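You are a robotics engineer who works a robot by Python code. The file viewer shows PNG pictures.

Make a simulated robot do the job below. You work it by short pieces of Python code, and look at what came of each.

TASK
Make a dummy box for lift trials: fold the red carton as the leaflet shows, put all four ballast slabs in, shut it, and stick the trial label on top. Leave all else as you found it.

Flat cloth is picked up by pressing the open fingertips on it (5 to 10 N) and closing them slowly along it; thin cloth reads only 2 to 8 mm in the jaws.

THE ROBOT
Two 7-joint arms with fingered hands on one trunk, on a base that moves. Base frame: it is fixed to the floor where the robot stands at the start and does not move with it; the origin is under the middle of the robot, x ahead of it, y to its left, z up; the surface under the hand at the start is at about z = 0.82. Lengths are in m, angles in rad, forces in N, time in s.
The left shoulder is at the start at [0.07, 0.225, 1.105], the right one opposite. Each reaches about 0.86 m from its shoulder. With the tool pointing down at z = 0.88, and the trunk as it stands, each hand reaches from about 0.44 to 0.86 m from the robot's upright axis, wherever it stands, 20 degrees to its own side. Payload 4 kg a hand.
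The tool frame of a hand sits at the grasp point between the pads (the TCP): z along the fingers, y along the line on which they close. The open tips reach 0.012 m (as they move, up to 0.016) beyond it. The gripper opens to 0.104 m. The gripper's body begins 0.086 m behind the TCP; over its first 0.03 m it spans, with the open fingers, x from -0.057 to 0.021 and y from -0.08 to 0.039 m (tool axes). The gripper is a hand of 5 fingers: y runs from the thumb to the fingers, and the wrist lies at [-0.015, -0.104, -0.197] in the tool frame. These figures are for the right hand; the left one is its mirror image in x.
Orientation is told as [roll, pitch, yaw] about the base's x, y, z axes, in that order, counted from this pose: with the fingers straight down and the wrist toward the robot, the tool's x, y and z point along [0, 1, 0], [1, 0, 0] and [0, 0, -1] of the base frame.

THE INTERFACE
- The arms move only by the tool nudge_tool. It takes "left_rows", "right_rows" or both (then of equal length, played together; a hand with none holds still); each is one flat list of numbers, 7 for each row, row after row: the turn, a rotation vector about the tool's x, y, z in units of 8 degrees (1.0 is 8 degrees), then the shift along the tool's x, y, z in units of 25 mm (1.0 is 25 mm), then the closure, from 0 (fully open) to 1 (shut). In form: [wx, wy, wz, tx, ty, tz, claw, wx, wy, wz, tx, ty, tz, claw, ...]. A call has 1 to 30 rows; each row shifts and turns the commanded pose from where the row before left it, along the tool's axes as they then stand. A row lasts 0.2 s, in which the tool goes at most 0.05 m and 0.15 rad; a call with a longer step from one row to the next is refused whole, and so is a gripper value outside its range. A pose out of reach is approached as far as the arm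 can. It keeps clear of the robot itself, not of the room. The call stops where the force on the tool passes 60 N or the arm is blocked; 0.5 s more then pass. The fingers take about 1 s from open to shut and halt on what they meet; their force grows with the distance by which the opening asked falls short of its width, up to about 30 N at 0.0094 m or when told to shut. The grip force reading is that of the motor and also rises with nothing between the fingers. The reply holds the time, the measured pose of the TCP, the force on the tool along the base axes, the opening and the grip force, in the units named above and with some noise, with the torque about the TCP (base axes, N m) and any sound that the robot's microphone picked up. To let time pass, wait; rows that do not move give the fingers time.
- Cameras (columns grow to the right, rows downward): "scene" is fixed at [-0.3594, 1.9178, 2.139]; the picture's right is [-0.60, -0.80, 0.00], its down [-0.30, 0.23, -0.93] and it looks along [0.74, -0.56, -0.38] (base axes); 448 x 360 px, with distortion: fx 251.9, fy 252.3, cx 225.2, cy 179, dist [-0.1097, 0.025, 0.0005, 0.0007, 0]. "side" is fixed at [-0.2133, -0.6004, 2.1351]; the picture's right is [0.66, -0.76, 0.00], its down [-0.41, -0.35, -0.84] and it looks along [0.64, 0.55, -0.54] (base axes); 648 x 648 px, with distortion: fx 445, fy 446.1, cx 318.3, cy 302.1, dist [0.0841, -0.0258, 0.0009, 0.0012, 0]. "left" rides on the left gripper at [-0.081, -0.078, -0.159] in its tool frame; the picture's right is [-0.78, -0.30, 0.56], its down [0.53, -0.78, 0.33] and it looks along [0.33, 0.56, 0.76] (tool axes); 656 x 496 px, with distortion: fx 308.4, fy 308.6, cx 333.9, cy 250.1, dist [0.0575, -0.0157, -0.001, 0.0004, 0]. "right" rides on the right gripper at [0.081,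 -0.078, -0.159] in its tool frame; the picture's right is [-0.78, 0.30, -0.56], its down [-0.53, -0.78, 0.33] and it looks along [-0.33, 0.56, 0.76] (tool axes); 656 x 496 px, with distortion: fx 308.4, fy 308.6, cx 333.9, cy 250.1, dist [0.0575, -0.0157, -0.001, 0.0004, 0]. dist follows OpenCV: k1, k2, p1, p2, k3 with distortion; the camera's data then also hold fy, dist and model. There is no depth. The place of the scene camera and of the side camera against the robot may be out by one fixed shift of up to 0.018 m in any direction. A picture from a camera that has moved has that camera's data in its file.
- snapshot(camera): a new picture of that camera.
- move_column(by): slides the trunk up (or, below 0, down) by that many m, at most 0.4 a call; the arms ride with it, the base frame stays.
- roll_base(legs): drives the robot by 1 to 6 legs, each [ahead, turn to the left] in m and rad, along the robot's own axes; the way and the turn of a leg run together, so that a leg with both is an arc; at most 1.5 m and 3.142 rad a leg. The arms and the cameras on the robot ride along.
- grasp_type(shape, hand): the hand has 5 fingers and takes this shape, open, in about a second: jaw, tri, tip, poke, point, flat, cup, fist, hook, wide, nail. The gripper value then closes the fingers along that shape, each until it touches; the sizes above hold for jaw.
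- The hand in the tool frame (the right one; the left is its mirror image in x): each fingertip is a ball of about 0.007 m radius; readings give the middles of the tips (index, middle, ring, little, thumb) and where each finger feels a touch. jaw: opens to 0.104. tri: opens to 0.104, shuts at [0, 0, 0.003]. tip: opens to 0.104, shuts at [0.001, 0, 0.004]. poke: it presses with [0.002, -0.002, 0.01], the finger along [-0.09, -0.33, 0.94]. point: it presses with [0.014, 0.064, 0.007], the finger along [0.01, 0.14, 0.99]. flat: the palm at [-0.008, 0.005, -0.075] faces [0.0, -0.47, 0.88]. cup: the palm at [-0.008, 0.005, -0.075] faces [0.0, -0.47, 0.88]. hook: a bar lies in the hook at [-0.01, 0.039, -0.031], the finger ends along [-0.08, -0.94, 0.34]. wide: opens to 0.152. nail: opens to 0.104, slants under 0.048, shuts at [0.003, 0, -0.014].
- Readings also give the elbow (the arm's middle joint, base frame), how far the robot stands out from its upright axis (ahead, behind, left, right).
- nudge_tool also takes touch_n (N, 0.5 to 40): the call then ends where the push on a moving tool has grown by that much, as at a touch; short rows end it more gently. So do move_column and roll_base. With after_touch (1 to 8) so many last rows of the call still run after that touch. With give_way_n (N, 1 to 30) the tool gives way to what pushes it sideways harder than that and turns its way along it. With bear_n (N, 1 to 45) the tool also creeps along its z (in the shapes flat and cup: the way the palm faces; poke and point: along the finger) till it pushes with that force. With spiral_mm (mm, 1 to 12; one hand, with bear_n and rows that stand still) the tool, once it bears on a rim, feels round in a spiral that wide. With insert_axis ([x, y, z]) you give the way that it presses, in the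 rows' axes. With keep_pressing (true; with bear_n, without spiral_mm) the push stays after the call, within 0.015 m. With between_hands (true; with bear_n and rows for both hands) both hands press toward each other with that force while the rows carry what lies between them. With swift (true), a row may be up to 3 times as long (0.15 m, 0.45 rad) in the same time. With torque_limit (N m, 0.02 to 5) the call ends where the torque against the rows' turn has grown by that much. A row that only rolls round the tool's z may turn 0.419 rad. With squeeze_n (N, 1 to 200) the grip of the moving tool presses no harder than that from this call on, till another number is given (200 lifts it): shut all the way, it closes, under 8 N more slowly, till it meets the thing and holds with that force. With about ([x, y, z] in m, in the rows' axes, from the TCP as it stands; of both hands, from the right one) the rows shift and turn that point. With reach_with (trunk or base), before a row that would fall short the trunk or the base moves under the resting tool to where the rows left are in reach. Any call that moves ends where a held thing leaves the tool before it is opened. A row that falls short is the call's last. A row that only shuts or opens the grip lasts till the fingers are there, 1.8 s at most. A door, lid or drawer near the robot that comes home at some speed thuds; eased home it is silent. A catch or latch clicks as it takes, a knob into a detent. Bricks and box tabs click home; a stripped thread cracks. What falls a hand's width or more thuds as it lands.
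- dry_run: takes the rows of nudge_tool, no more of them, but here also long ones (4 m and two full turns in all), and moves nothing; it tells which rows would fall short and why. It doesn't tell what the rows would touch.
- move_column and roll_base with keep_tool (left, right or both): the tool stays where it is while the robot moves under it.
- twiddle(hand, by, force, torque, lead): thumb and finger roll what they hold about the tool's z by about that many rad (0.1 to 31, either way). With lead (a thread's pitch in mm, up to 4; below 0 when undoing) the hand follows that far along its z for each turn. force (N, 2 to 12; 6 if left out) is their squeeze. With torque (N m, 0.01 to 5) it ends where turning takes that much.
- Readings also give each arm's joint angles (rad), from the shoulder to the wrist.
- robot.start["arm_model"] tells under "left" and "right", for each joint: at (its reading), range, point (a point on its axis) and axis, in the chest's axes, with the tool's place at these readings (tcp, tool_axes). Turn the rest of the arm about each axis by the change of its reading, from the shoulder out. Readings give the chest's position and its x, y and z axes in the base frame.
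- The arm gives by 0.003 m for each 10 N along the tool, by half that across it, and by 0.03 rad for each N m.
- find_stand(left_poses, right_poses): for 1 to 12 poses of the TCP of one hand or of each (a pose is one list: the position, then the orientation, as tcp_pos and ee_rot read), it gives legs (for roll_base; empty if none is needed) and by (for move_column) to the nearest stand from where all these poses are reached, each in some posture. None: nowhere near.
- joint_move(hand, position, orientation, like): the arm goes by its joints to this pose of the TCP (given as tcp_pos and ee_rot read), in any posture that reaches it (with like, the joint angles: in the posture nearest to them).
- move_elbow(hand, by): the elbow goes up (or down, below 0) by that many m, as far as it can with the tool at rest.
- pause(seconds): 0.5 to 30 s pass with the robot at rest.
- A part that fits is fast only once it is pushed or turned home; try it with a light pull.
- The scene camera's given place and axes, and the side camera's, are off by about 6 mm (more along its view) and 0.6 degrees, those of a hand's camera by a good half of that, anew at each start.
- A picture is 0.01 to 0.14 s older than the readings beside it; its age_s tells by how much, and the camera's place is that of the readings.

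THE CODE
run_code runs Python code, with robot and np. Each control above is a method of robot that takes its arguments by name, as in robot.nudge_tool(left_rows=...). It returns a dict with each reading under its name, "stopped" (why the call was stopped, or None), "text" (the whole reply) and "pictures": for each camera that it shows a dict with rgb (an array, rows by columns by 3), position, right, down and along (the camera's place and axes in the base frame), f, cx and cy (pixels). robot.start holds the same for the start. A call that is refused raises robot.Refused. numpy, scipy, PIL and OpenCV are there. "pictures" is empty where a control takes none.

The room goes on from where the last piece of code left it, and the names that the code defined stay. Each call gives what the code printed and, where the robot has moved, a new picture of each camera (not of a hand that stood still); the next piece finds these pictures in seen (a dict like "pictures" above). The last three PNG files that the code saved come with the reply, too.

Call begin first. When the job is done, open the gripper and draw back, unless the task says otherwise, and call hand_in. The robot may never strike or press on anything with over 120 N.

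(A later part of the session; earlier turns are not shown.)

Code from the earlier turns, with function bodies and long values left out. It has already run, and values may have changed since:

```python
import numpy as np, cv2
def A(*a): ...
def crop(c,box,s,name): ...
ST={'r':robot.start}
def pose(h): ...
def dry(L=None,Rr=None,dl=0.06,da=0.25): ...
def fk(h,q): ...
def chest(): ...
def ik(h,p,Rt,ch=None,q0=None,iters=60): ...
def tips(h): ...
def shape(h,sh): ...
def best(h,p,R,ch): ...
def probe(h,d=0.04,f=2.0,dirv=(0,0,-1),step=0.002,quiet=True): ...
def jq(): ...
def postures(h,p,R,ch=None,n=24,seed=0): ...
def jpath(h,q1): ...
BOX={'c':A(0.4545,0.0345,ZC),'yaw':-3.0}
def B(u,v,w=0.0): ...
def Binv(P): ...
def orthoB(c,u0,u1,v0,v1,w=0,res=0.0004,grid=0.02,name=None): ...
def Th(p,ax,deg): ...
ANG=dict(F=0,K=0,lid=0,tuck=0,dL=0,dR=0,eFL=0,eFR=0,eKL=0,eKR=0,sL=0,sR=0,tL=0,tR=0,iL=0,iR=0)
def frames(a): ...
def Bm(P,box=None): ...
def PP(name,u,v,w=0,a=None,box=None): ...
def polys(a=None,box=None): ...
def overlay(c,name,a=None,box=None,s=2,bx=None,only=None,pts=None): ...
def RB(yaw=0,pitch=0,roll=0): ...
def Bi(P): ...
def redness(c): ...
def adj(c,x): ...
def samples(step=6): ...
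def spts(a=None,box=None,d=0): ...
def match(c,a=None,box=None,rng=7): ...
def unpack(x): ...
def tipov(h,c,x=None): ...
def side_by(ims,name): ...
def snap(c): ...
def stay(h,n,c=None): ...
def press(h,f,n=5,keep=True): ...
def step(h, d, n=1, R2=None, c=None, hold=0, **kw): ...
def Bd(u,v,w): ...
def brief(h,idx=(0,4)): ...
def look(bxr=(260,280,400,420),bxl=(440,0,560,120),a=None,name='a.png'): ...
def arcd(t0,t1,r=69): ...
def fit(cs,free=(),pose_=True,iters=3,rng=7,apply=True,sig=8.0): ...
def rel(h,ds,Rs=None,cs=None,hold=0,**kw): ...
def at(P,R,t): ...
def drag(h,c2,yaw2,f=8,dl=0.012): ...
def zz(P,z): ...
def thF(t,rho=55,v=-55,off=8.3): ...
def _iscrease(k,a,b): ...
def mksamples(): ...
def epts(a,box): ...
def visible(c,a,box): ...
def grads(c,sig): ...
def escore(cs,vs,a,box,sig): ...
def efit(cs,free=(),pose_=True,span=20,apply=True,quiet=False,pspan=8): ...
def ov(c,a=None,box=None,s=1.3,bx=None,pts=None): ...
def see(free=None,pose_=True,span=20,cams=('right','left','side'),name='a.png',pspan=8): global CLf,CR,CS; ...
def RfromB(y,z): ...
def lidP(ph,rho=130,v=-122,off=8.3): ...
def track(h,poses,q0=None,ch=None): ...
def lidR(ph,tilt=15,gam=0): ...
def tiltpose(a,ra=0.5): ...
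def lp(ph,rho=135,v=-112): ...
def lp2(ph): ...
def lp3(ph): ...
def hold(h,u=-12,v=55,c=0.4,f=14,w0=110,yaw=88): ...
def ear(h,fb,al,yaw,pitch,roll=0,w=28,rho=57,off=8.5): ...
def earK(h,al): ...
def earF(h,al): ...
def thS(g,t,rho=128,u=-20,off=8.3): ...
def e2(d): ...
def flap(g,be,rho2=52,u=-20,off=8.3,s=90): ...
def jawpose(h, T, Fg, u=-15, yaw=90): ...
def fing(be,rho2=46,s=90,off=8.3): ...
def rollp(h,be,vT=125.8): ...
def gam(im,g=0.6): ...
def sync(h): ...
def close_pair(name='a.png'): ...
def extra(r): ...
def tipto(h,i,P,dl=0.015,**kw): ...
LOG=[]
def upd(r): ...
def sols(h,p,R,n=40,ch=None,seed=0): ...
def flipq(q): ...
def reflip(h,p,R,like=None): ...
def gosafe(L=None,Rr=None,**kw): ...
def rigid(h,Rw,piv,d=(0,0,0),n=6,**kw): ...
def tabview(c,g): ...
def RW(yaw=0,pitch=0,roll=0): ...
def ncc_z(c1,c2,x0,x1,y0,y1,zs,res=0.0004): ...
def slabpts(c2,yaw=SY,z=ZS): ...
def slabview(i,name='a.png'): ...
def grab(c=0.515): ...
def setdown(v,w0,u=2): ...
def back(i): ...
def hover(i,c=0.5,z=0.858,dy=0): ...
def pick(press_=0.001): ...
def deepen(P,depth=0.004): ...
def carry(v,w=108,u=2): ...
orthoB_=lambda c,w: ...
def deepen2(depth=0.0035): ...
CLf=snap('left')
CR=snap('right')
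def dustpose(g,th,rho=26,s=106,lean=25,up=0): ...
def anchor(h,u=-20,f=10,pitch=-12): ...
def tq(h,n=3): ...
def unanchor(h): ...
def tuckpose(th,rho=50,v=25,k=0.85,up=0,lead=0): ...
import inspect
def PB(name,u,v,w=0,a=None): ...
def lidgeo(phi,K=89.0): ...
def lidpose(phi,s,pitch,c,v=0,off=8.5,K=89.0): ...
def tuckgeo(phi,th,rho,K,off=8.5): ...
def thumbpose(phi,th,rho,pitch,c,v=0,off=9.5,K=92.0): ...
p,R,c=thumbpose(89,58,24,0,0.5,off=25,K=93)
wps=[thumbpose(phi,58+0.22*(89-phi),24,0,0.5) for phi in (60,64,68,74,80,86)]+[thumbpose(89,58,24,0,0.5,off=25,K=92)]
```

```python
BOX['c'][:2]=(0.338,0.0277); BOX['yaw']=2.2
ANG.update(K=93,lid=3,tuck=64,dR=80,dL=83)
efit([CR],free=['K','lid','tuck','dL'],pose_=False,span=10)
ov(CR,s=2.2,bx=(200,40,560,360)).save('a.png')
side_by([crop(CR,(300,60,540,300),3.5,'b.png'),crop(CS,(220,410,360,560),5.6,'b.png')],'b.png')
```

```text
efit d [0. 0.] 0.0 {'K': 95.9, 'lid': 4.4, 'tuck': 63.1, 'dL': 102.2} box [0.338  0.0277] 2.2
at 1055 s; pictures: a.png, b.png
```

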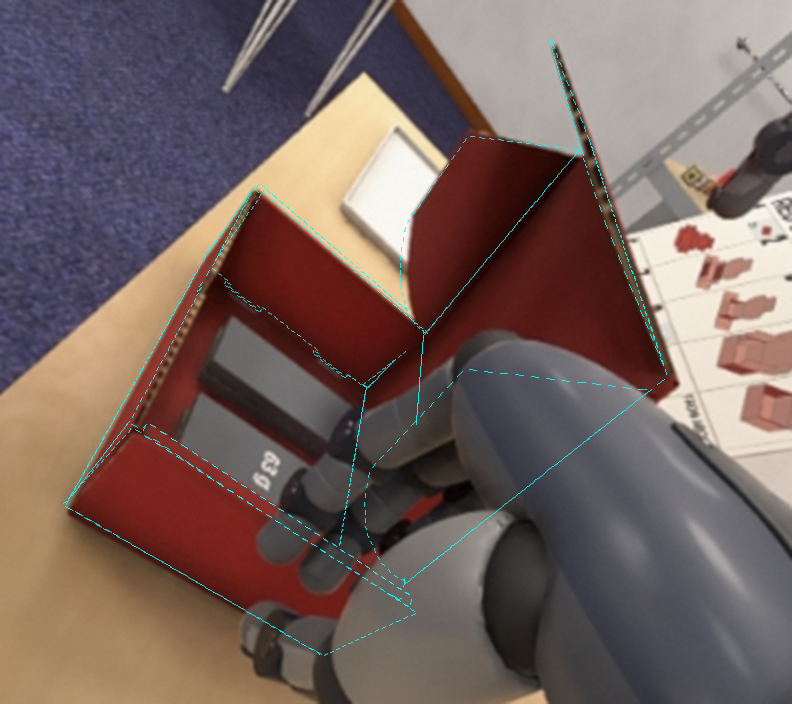

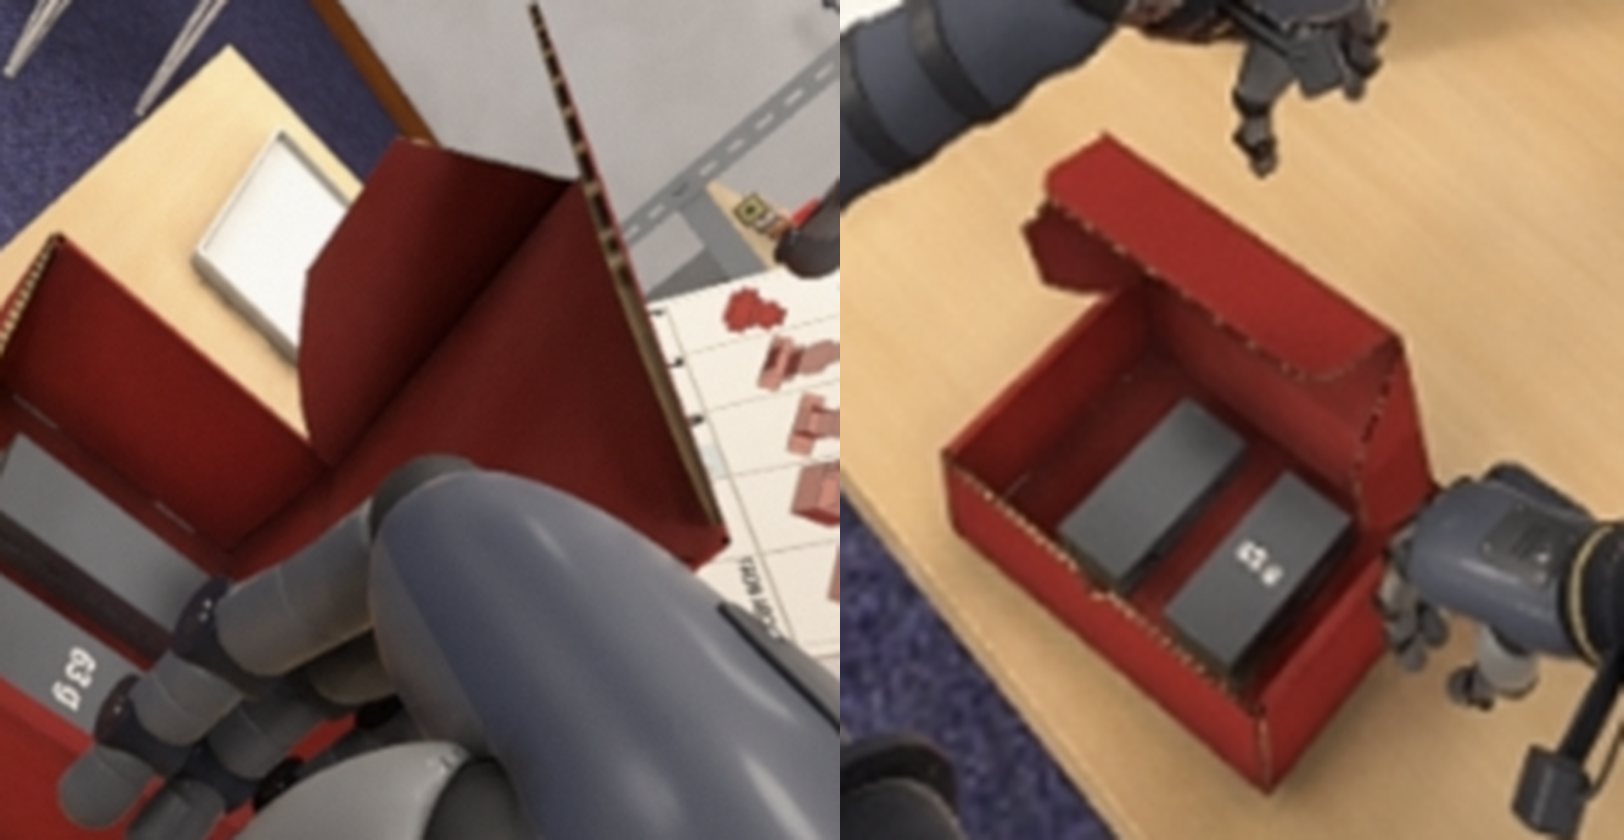

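```python
ANG.update(K=92,lid=8,tuck=62,dR=78,dL=83)
def flappose(h,phi,a,rho=90,d=45,off=8.5,c=0.15,roll=50,yaw=0,pitch=0,K=91):
    g=1 if h=='left' else -1; nm='dL' if g>0 else 'dR'
    P=PP(nm,146.3+rho,g*(107+d),-off,{'K':K,'lid':180-phi-K,nm:a})
    R=RB(-g*yaw,pitch,-g*roll); t=A(0,-(0.008+0.052*(1-c)),0.003)
    return at(P,R,t),R,c
p,R,c=flappose('right',80,78,off=35)
print(Bi(p),Bi(p+R@A(0,-0.052,0.003)),Bi(p+R@A(0,0.051,0.003)))
pr,Rr_=pose('right')
wps=[(Bm((0,-210,160)),RB(45,-6,25),0.5),(p+Bd(0,-30,10),R,c),(p,R,c)]
print(dry(Rr=wps)['text'][:200])
r=gosafe(Rr=wps,dl=0.02); brief('right'); jq()
r=gosafe(L=[thumbpose(80,62,22,0,0.5,off=30,K=92)],dl=0.015); brief('left',(4,))
see(free=['K','lid','tuck','dR'],pose_=False,span=10)
```

```text
[  76.5 -152.9  153.2] [  24.5 -150.6  151.2] [ 127.5 -150.6  151.2]
9 rows: every row is in reach
right fingertips at the last pose, as now bent (base frame): [[0.433, -0.115, 0.977], [0.433, -0.126, 0.964], [0.434, -0.14, 0.953], [0.437, -0.158, 0.95], [0.407, -0.121, 0.973]]
every row is in reach
right fingertips at the last pose, as now bent (base frame): [[0.433, -0.115, 0.977], [0.433, -0.126, 0.964], [0.434, -0.14, 0.953], [0.437, -0.158, 0.95], [0.407, -0.121, 0.973]
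r tcp [  75.6 -151.2  151.1] tips [ 125.9 -143.5  152.6] [  23.  -148.9  148.7] F [-0.8, 0.0, 0.3] touch None  []
left [0.529, 0.271, -0.501, 1.817, 0.155, -1.59, 0.564] elbow [0.1068, 0.1975, 1.1269]
right [0.646, 0.586, -1.166, 1.491, 0.848, -0.318, 1.096] elbow [0.1125, -0.499, 1.1709]
chest [-0.1392, -0.105, 1.3939] [-0.1404, -0.1059, 0.0]
l tcp [ 70.4   0.2 255.1] tips [ 35.7  -0.  251.4] F [0.6, -1.2, 0.0] touch None  []
efit d [0. 0.] 0.0 {'K': 93.6, 'lid': 6.7, 'tuck': 64.1, 'dR': 80.1} box [0.338  0.0277] 2.2
at 1060 s; pictures: scene, right, left, side, a.png
```

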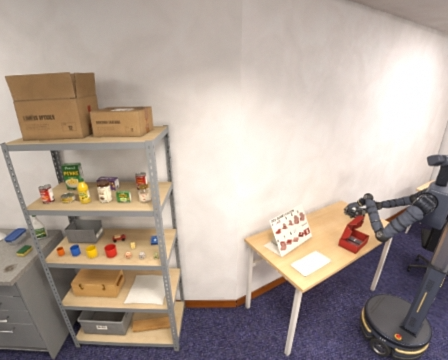

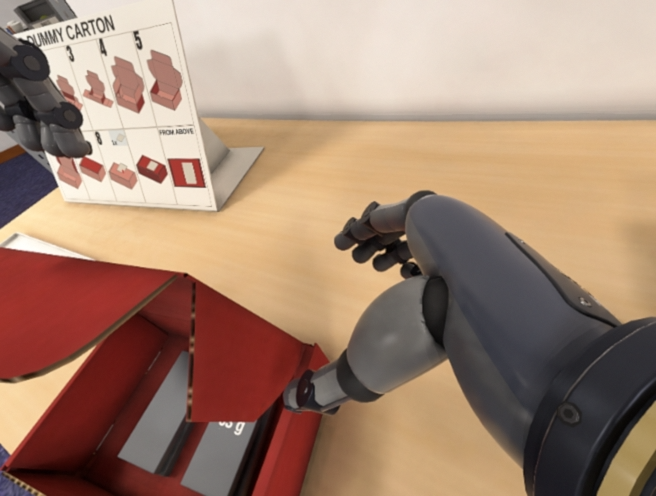

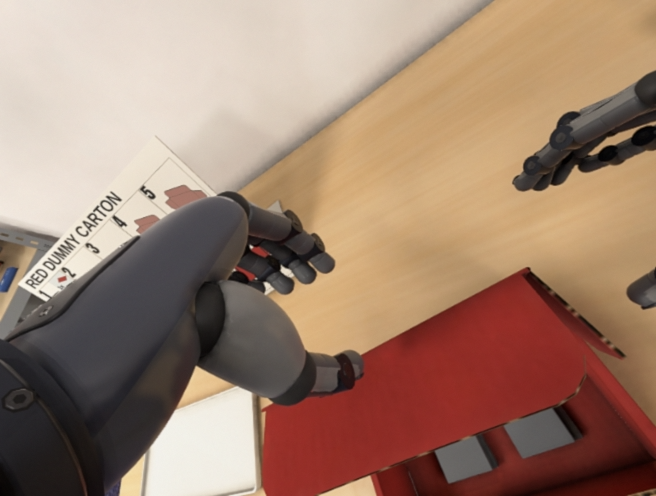

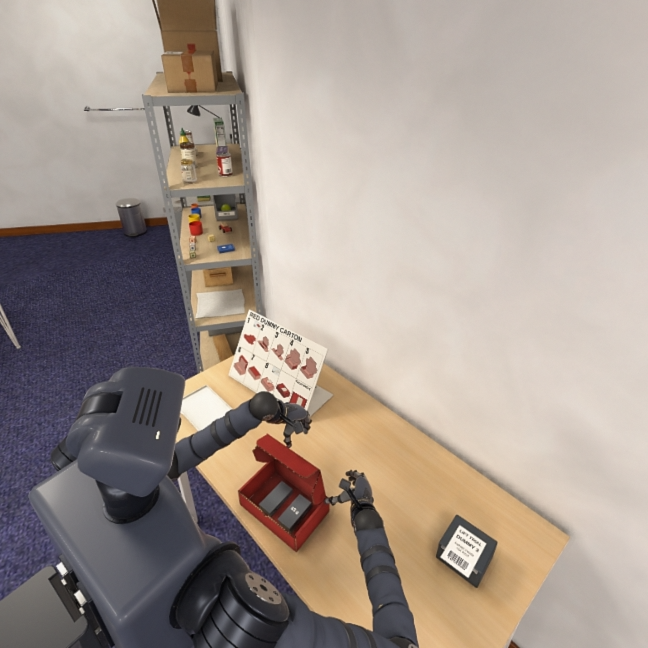

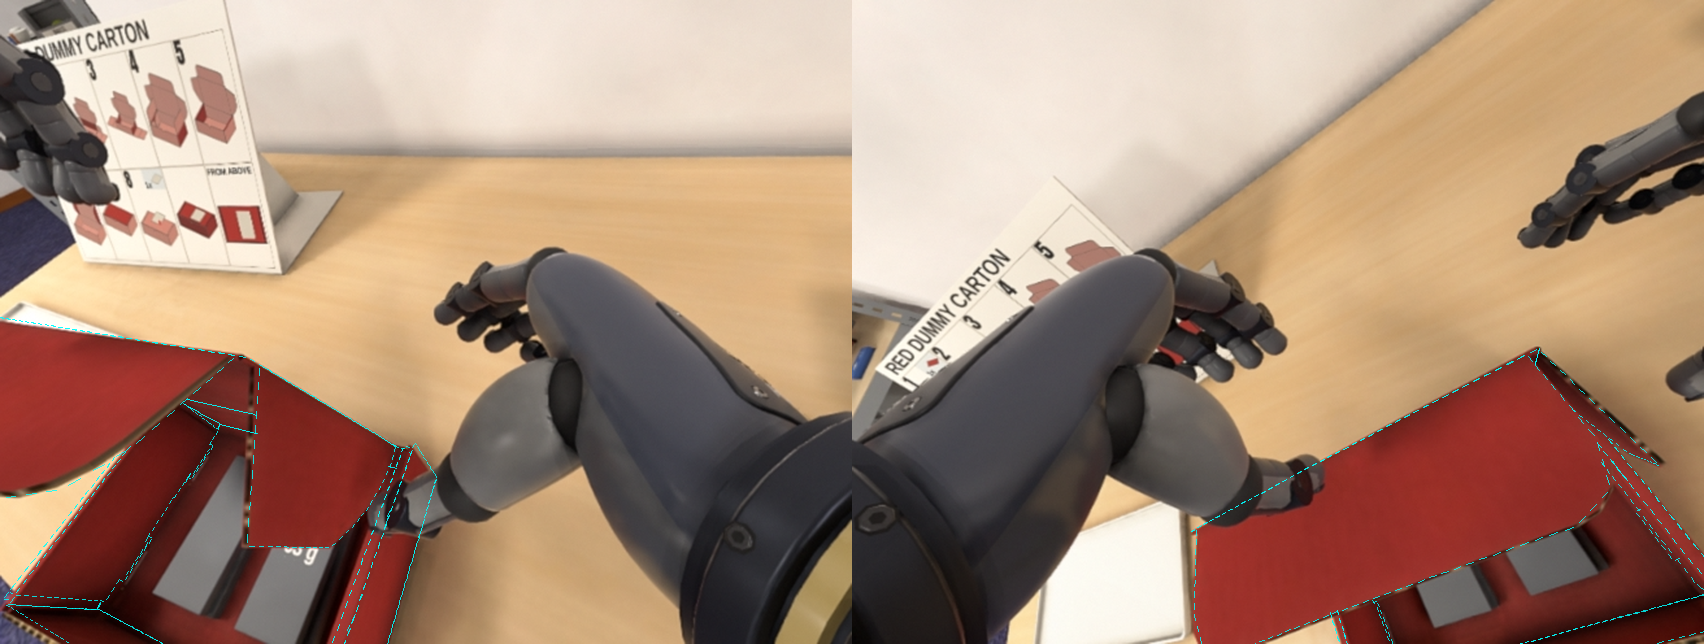

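```python
def TP(phi,rho=21,off=9.0): return thumbpose(phi,64+0.28*(80-phi),rho,0,0.5,off=off,K=92)
r=gosafe(L=[TP(80,off=12),TP(76)],dl=0.005,hold=1); brief('left',(4,))
r=gosafe(Rr=[flappose('right',76,80,off=12),flappose('right',76,94)],dl=0.005,hold=3); brief('right',(4,))
for phi in (72,68,65,62):
    r=gosafe(L=[TP(phi)],Rr=[flappose('right',phi,94)],dl=0.004,hold=3); print(phi,end=' '); brief('left',(4,)); brief('right',(4,))
ANG.update(K=92,lid=25,tuck=69,dR=92)
see(free=['K','lid','tuck','dR'],pose_=False,span=10)
```

```text
l tcp [ 54.4  -0.5 232.1] tips [ 20.   -0.8 229.5] F [0.1, 0.9, 1.3] touch [None, None, None, None, [-0.0028, -0.0371, 0.01]]  []
r tcp [  60.5 -115.5  148.3] tips [   8.  -113.2  145.9] F [0.19, -0.74, -0.06] touch [None, None, None, None, [0.0044, -0.058, 0.0099]]  []
72 l tcp [ 41.4   0.9 226.2] tips [  7.7   0.9 223.1] F [0.27, -0.37, 1.77] touch [None, None, None, None, [-0.0043, -0.0382, 0.0123]]  []
r tcp [  57.8 -114.6  142.7] tips [   5.4 -111.9  140.3] F [-0.44, -0.82, 0.25] touch [None, None, None, None, [0.0041, -0.0562, 0.0103]]  []
68 l tcp [ 31.4  -0.3 220.5] tips [ -2.3  -0.  217.4] F [0.54, -0.38, 1.67] touch [None, None, None, None, [-0.003, -0.0378, 0.0124]]  []
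r tcp [  54.  -115.1  136.5] tips [   1.5 -112.4  133.7] F [0.16, -0.09, -0.12] touch [None, None, None, None, [0.0051, -0.0558, 0.0092]]  []
65 l tcp [ 24.5   0.5 217.9] tips [-10.6   1.4 215.1] F [-0.37, 0.23, 1.49] touch [None, None, None, None, [-0.0033, -0.0387, 0.0124]]  []
r tcp [  47.4 -114.6  132.6] tips [  -5.1 -112.   130.2] F [0.38, -0.62, 0.27] touch [None, None, None, None, [0.0037, -0.0561, 0.0088]]  []
   >> 1070.5 ['heard: click, click']
62 l tcp [ 15.4  -0.8 211.2] tips [-18.9  -1.  208.3] F [0.5, 0.39, 2.91] touch [None, None, None, None, [-0.0035, -0.0384, 0.0117]]  ['heard: click, click']
r tcp [  47.  -113.1  130. ] tips [  -5.5 -110.9  127.5] F [-0.16, -0.4, 0.18] touch [None, None, None, None, [0.0042, -0.0554, 0.0093]]  ['heard: click, click']
efit d [0. 0.] 0.0 {'K': 90.9, 'lid': 24.8, 'tuck': 71.6, 'dR': 91.9} box [0.338  0.0277] 2.2
at 1071 s; pictures: scene, right, left, side, a.png
```

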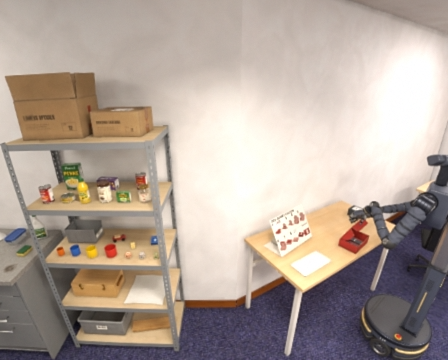

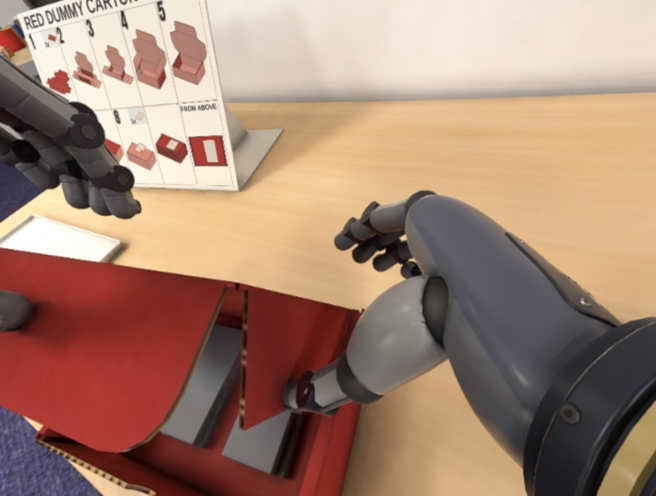

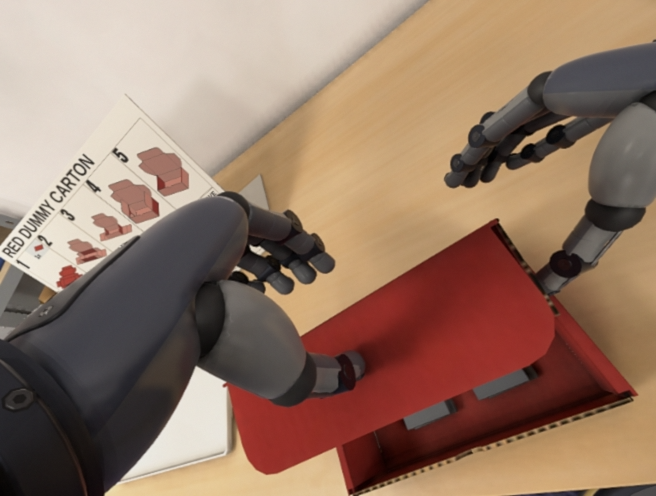

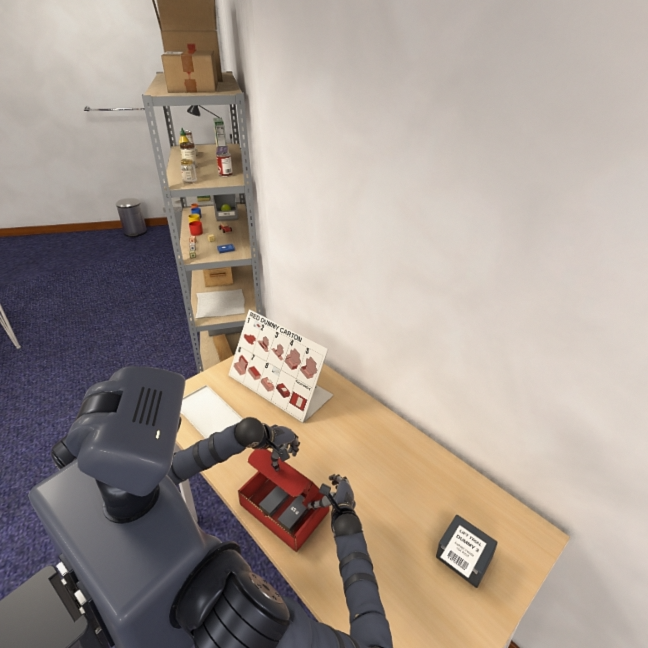

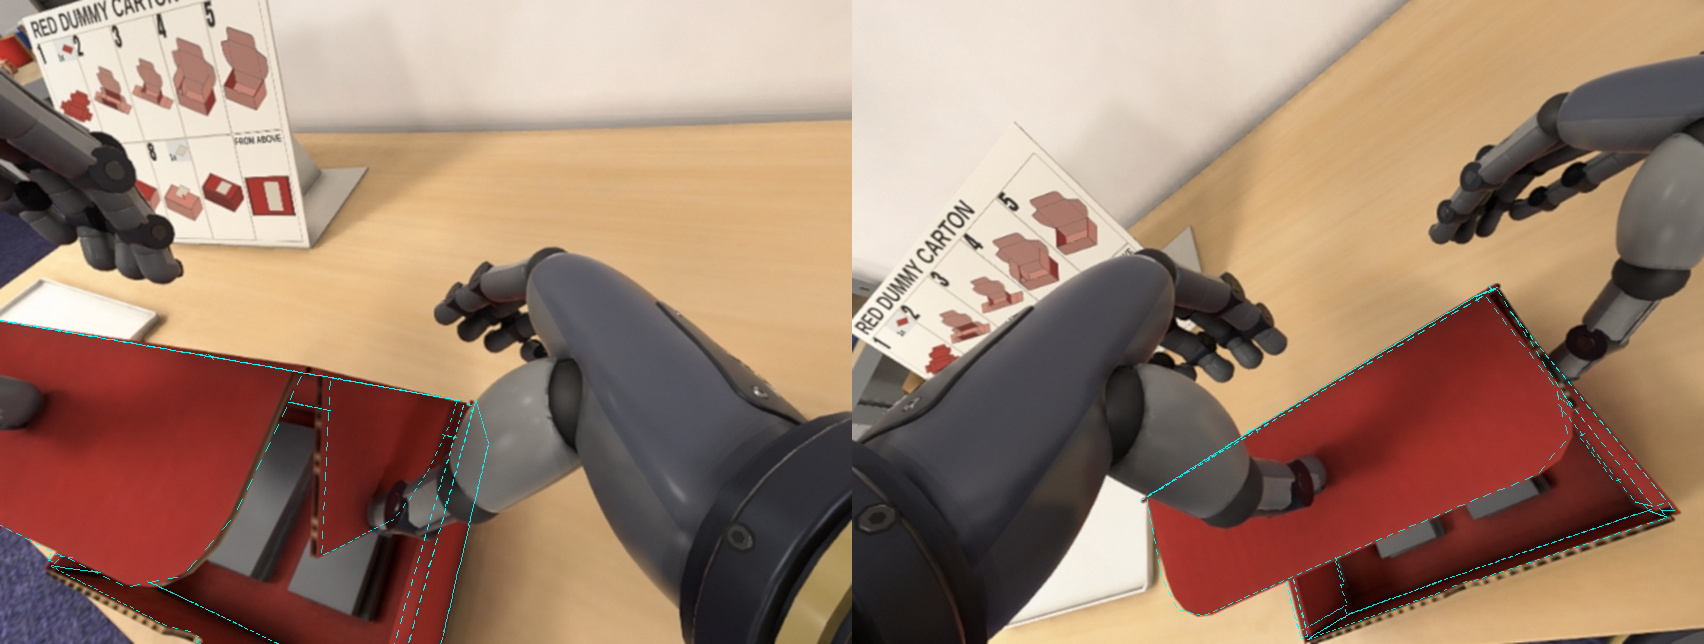

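```python
print(LOG[-12:])
print(ST['r']['text'])
side_by([crop(CS,(220,420,360,560),6,'b.png'),crop(CLf,(300,380,500,496),4,'b.png')],'b.png')
```

```text
[(1070.5, ['heard: click, click'])]
time: 1070.5
left_tcp_pos: [0.3534, 0.0275, 1.0334]
left_ee_rot: [0.001, -0.002, 0.039]
left_force: [1.2, 0.9, 1.7]
left_mean force: [0.5, 0.39, 2.91]
left_ft_torque: [-0.01, 0.06, 0.0]
left_width: 0.0527
left_grip_force: 0.1
left_shape: jaw
left_fingertips: [[-0.0063, 0.0333, 0.0032], [0.0105, 0.0343, 0.0035], [0.0273, 0.0344, 0.0004], [0.0422, 0.0351, -0.0124], [-0.0002, -0.0343, 0.0028]]
left_touch: [-, -, -, -, [-0.0035, -0.0384, 0.0117]]
left_joint angles: [0.281, 0.339, -0.552, 2.046, 0.058, -1.571, 0.661]
left_elbow: [0.0346, 0.22, 1.0981]
right_tcp_pos: [0.3893, -0.0835, 0.9522]
right_ee_rot: [0.871, -0.001, 0.045]
right_force: [0.0, -1.0, 0.3]
right_mean force: [-0.16, -0.4, 0.18]
right_ft_torque: [0.0, 0.02, 0.03]
right_width: 0.0865
right_grip_force: 0.0
right_shape: jaw
right_fingertips: [[0.0061, 0.0504, 0.0048], [-0.0108, 0.0507, 0.003], [-0.028, 0.0517, -0.0002], [-0.0427, 0.0483, -0.0147], [-0.0003, -0.0525, 0.0035]]
right_touch: [-, -, -, -, [0.0042, -0.0554, 0.0093]]
right_joint angles: [0.501, 0.489, -1.065, 1.51, 0.634, -0.365, 1.155]
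right_elbow: [0.0846, -0.4715, 1.1376]
left joints allow a turn about the tool's z of: [4.014, -1.047]
right joints allow a turn about the tool's z of: [2.793, -1.745]
trunk travel left (down, up): [-0.891, 0.049]
robot x, y, heading: [-0.1404, -0.1059, 0.0]
stands out: [0.604, 0.27, 0.397, 0.444]
chest position: [-0.1389, -0.1066, 1.395]
chest axes: [[1.0, 0.0039, 0.0001], [-0.0039, 1.0, 0.0001], [-0.0001, -0.0001, 1.0]]
heard: click, click
at 1071 s; pictures: b.png
```

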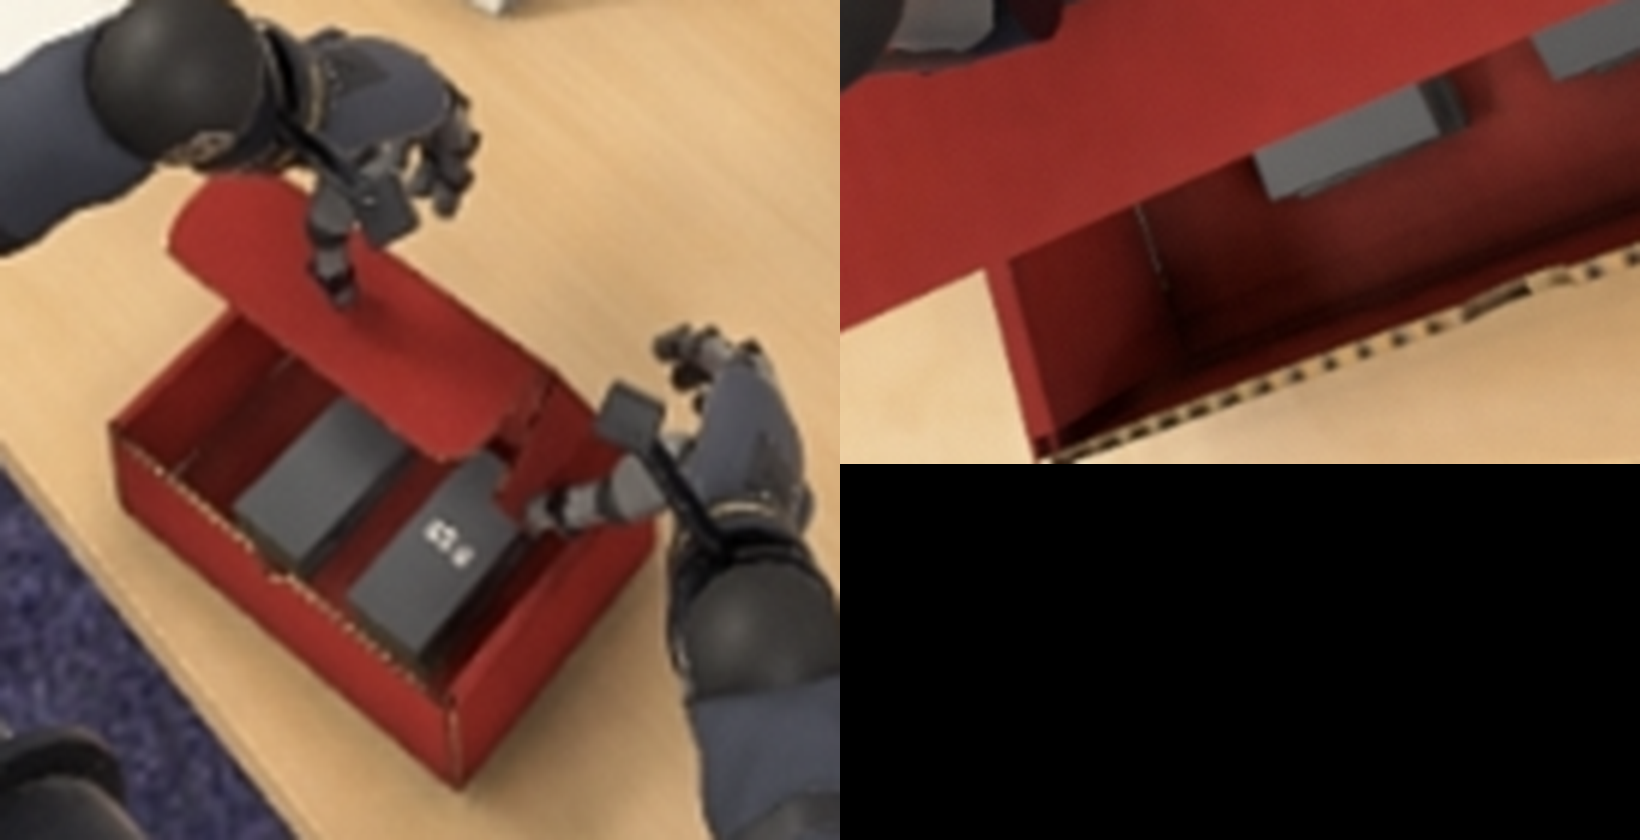

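```python
for phi in (60,58):
    r=gosafe(L=[TP(phi,rho=19)],Rr=[flappose('right',phi+1,94)],dl=0.003,hold=4); print(phi,end=' '); brief('left',(4,)); brief('right',(4,))
ANG.update(K=91,lid=28,tuck=73,dR=92)
see(free=['K','lid','tuck','dR'],pose_=False,span=8)
side_by([crop(CS,(220,420,360,560),6,'b.png'),crop(snap('scene'),(320,205,390,275),12,'b.png')],'b.png')
```

```text
60 l tcp [ 13.5  -0.8 207.5] tips [-20.8  -1.  204.6] F [0.53, -0.01, 3.45] touch [None, None, None, None, [-0.0021, -0.0375, 0.0117]]  []
r tcp [  43.8 -114.7  128.2] tips [  -8.7 -112.2  125.7] F [-0.09, -0.48, -0.3] touch [None, None, None, None, [0.0041, -0.058, 0.0099]]  []
58 l tcp [  9.5   1.4 204.2] tips [-24.8   1.1 201.5] F [0.26, -0.55, 2.76] touch [None, None, None, None, [-0.0011, -0.0371, 0.0105]]  []
r tcp [  43.  -114.9  123.5] tips [  -9.5 -112.4  121. ] F [0.16, -0.4, 0.28] touch [None, None, None, None, [0.0051, -0.0517, 0.0084]]  []
efit d [0. 0.] 0.0 {'K': 89.7, 'lid': 27.3, 'tuck': 77.2, 'dR': 91.2} box [0.338  0.0277] 2.2
at 1074 s; pictures: scene, right, left, side, a.png, b.png
```

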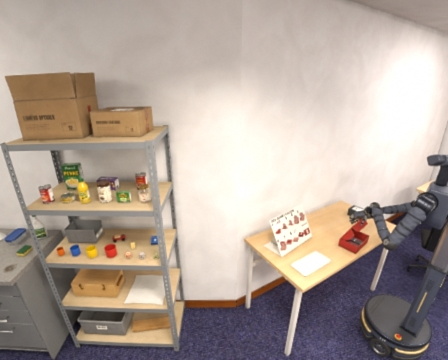

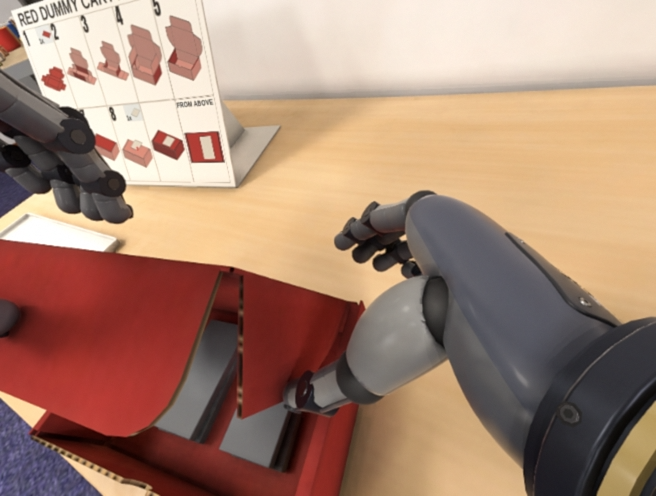

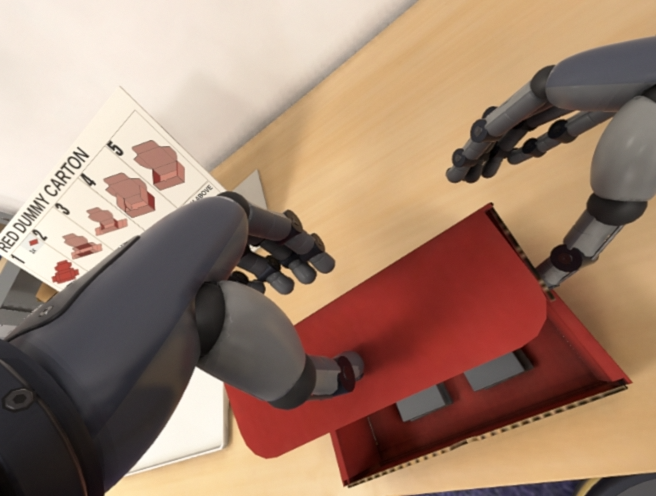

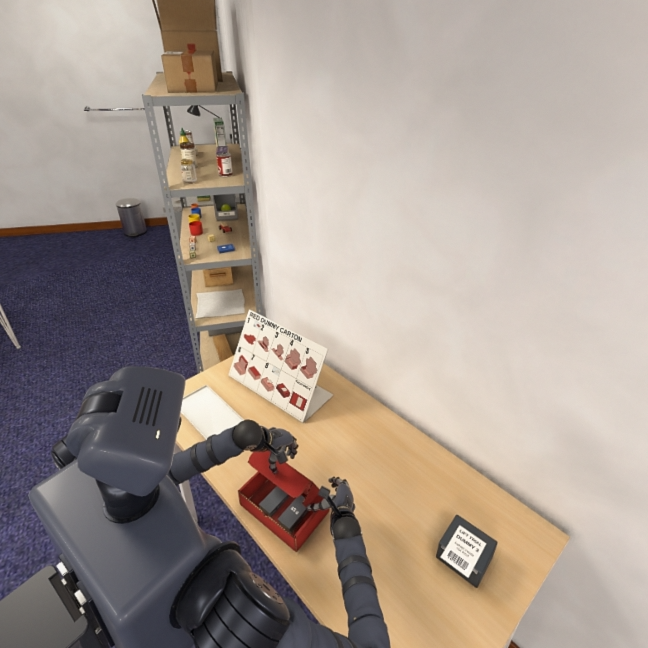

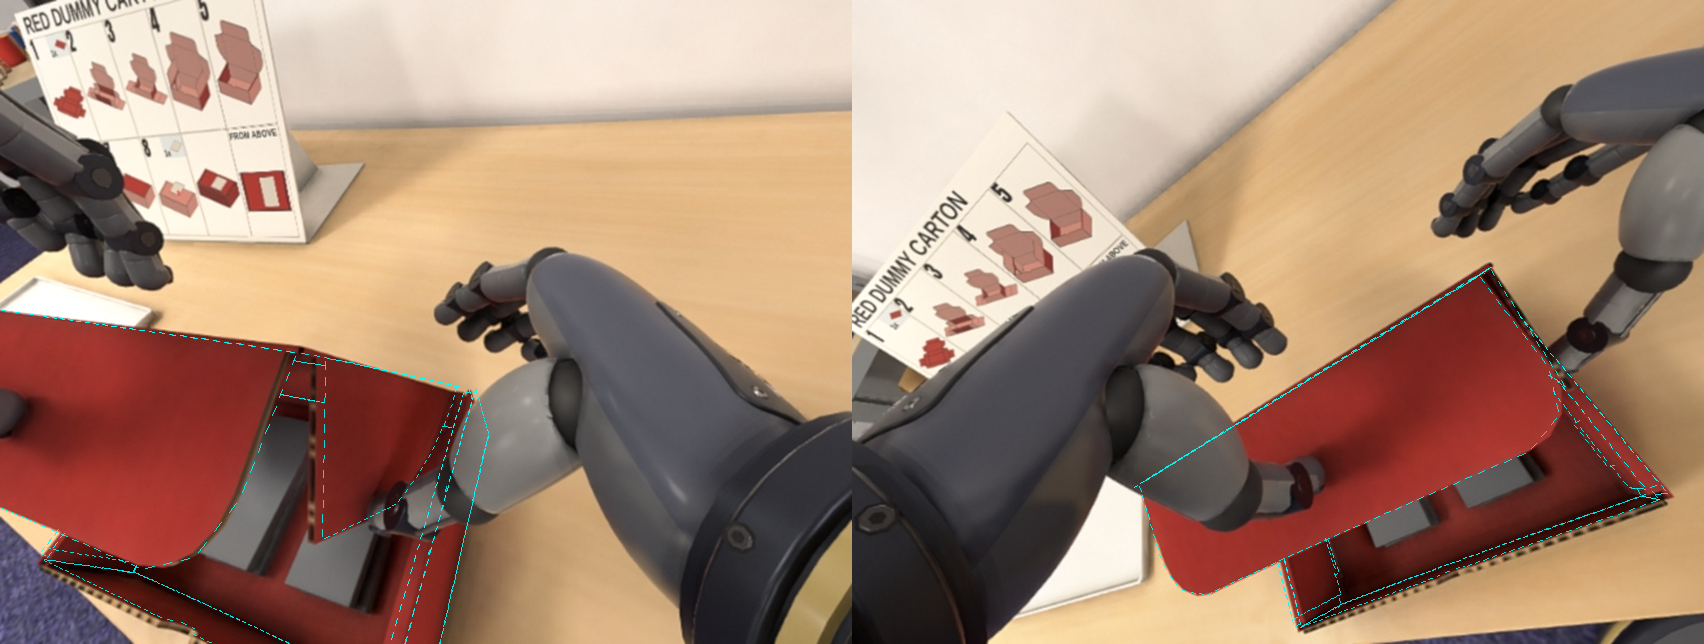

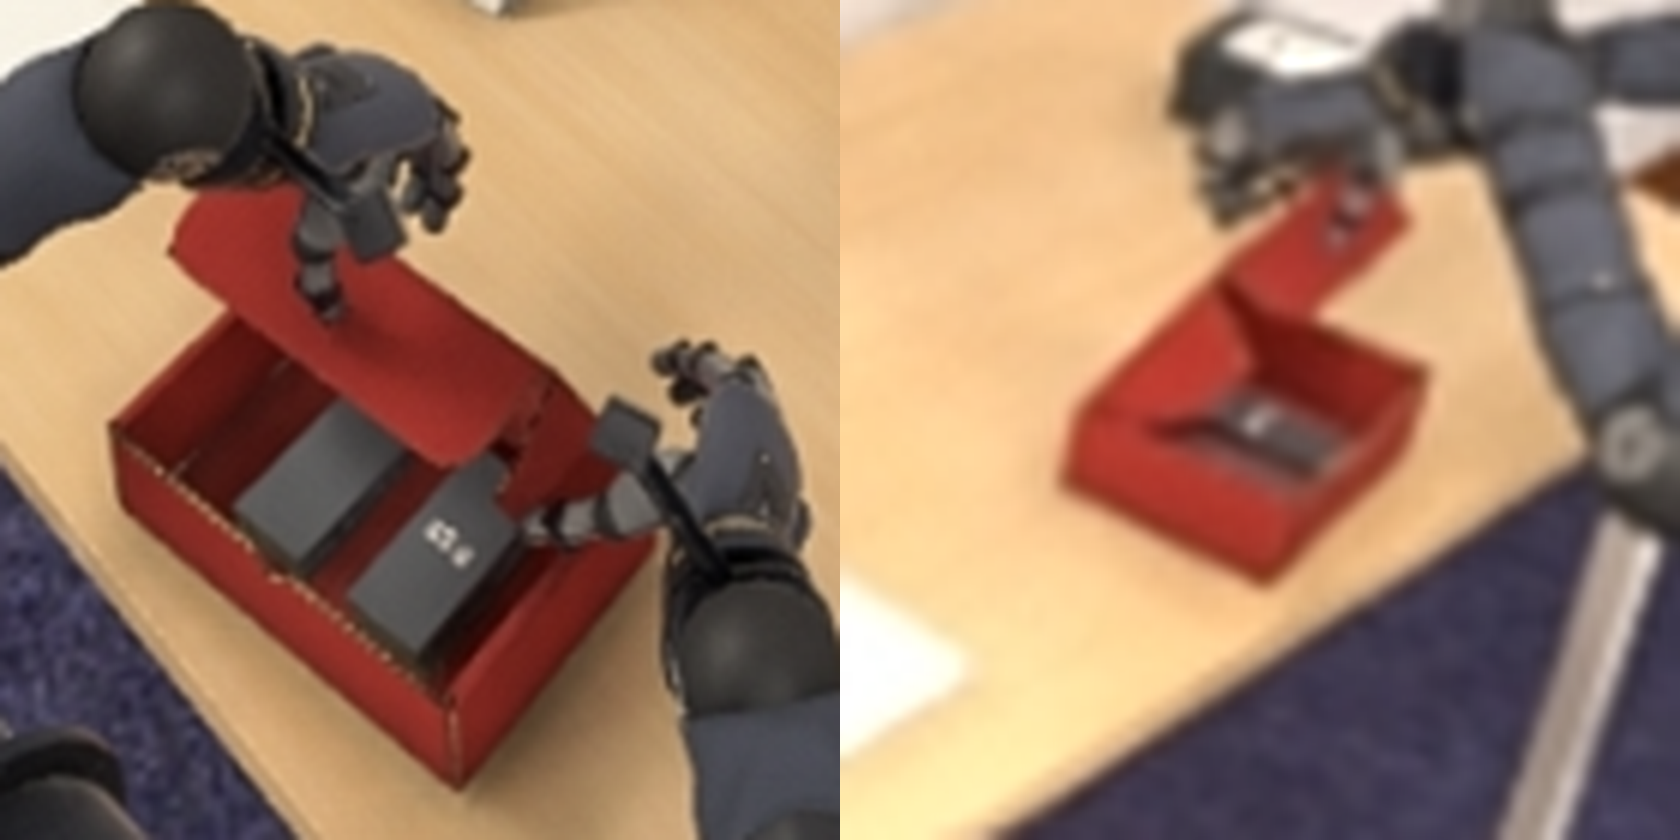

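```python
r=gosafe(L=[TP(64),TP(70),TP(76),TP(78,off=35)],Rr=[flappose('right',63,92),flappose('right',69,88),flappose('right',74,82,off=14),flappose('right',76,78,off=30)],dl=0.006,hold=1); brief('left',(4,))
def tiptool(h,c):
    m=1 if h=='right' else -1; o=0.007+0.052*(1-c)
    return A([m*0.006,o,0.004],[-m*0.011,o,0.004],[-m*0.0275,o+0.001,0.0],[-m*0.0425,o,-0.013],[0,-(o+0.001),0.003]) if False else np.array([[m*0.006,o,0.004],[-m*0.011,o,0.004],[-m*0.0275,o+0.001,0.0],[-m*0.0425,o,-0.013],[0,-(o+0.001),0.003]])
def lidco(P,phi,K=91):
    hinge,d,n=lidgeo(phi,K); b=Bi(P); q=A(b[0],b[2])-hinge; return A(q@d,b[1],q@n)
def sympose(h,phi,a,rho=95,d=42,off=8.5,foff=8.5,roll=50,yaw=28,K=91,verbose=False):
    pitch=(85-phi)*0.7; best=None
    for c in np.arange(0.1,0.9,0.005):
        p,R,_=flappose(h,phi,a,rho,d,off,c,roll,yaw,pitch,K); L=[lidco(p+R@t,phi,K) for t in tiptool(h,c)]
        e=abs(min(L[0][2],L[1][2])-foff)
        if best is None or e<best[0]: best=(e,p,R,c,L)
    if verbose: print(h[0],phi,round(best[3],2),np.round(best[4],0).tolist())
    return best[1:4]
for phi in (78,65,55,48): sympose('left',phi,95,verbose=True); sympose('right',phi,95,verbose=True)
p,R,c=sympose('left',78,80,off=35,foff=30)
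wps=[(Bm((60,120,265)),RB(-10,0,-25),0.4),(p+Bd(0,25,20),R,c),(p,R,c)]
print(dry(L=wps+[sympose('left',78,95),sympose('left',48,95)])['text'][:100])
p2,R2,c2=sympose('right',78,80,off=35,foff=30)
print(dry(Rr=[(p2,R2,c2),sympose('right',78,95),sympose('right',48,95)])['text'][:100])
```

```text
l tcp [ 64.    0.5 255.9] tips [ 31.5  -0.1 252.9] F [0.0, 0.1, -0.7] touch None  []
l 78 0.55 [[83.0, 79.0, 8.0], [69.0, 89.0, 10.0], [58.0, 101.0, 14.0], [53.0, 119.0, 21.0], [95.0, 112.0, -43.0]]
r 78 0.55 [[83.0, -79.0, 8.0], [69.0, -89.0, 10.0], [58.0, -101.0, 14.0], [53.0, -119.0, 21.0], [95.0, -112.0, -43.0]]
l 65 0.38 [[53.0, 71.0, 12.0], [40.0, 82.0, 9.0], [29.0, 95.0, 9.0], [23.0, 113.0, 15.0], [95.0, 112.0, -43.0]]
r 65 0.38 [[53.0, -71.0, 12.0], [40.0, -82.0, 9.0], [29.0, -95.0, 9.0], [23.0, -113.0, 15.0], [95.0, -112.0, -43.0]]
l 55 0.1 [[15.0, 60.0, 10.0], [5.0, 71.0, 4.0], [-6.0, 85.0, 1.0], [-12.0, 103.0, 6.0], [95.0, 112.0, -43.0]]
r 55 0.1 [[15.0, -60.0, 10.0], [5.0, -71.0, 4.0], [-6.0, -85.0, 1.0], [-12.0, -103.0, 6.0], [95.0, -112.0, -43.0]]
l 48 0.1 [[5.0, 61.0, -8.0], [-4.0, 73.0, -16.0], [-13.0, 87.0, -20.0], [-20.0, 106.0, -16.0], [95.0, 112.0, -43.0]]
r 48 0.1 [[5.0, -61.0, -8.0], [-4.0, -73.0, -16.0], [-13.0, -87.0, -20.0], [-20.0, -106.0, -16.0], [95.0, -112.0, -43.0]]
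9 rows: every row is in reach
left fingertips at the last pose, as now bent (base frame): [[0.387, 0.099, 0.899], [0.388, 0.11, 0.888], [0.39, 0.125, 0.878], [0.398, 0.141, 0.874], [0.334, 0.13, 0.924]]
every row is in reach
left fingertips at the last pose, as now bent (base frame): [[0.387, 0.099, 0.
5 rows: every row is in reach
right fingertips at the last pose, as now bent (base frame): [[0.405, -0.033, 0.89], [0.405, -0.045, 0.878], [0.409, -0.059, 0.868], [0.418, -0.079, 0.868], [0.325, -0.085, 0.932]]
every row is in reach
right fingertips at the last pose, as now bent (base frame): [[0.405, -0.033,
at 1077 s; pictures: scene, right, left, side
```

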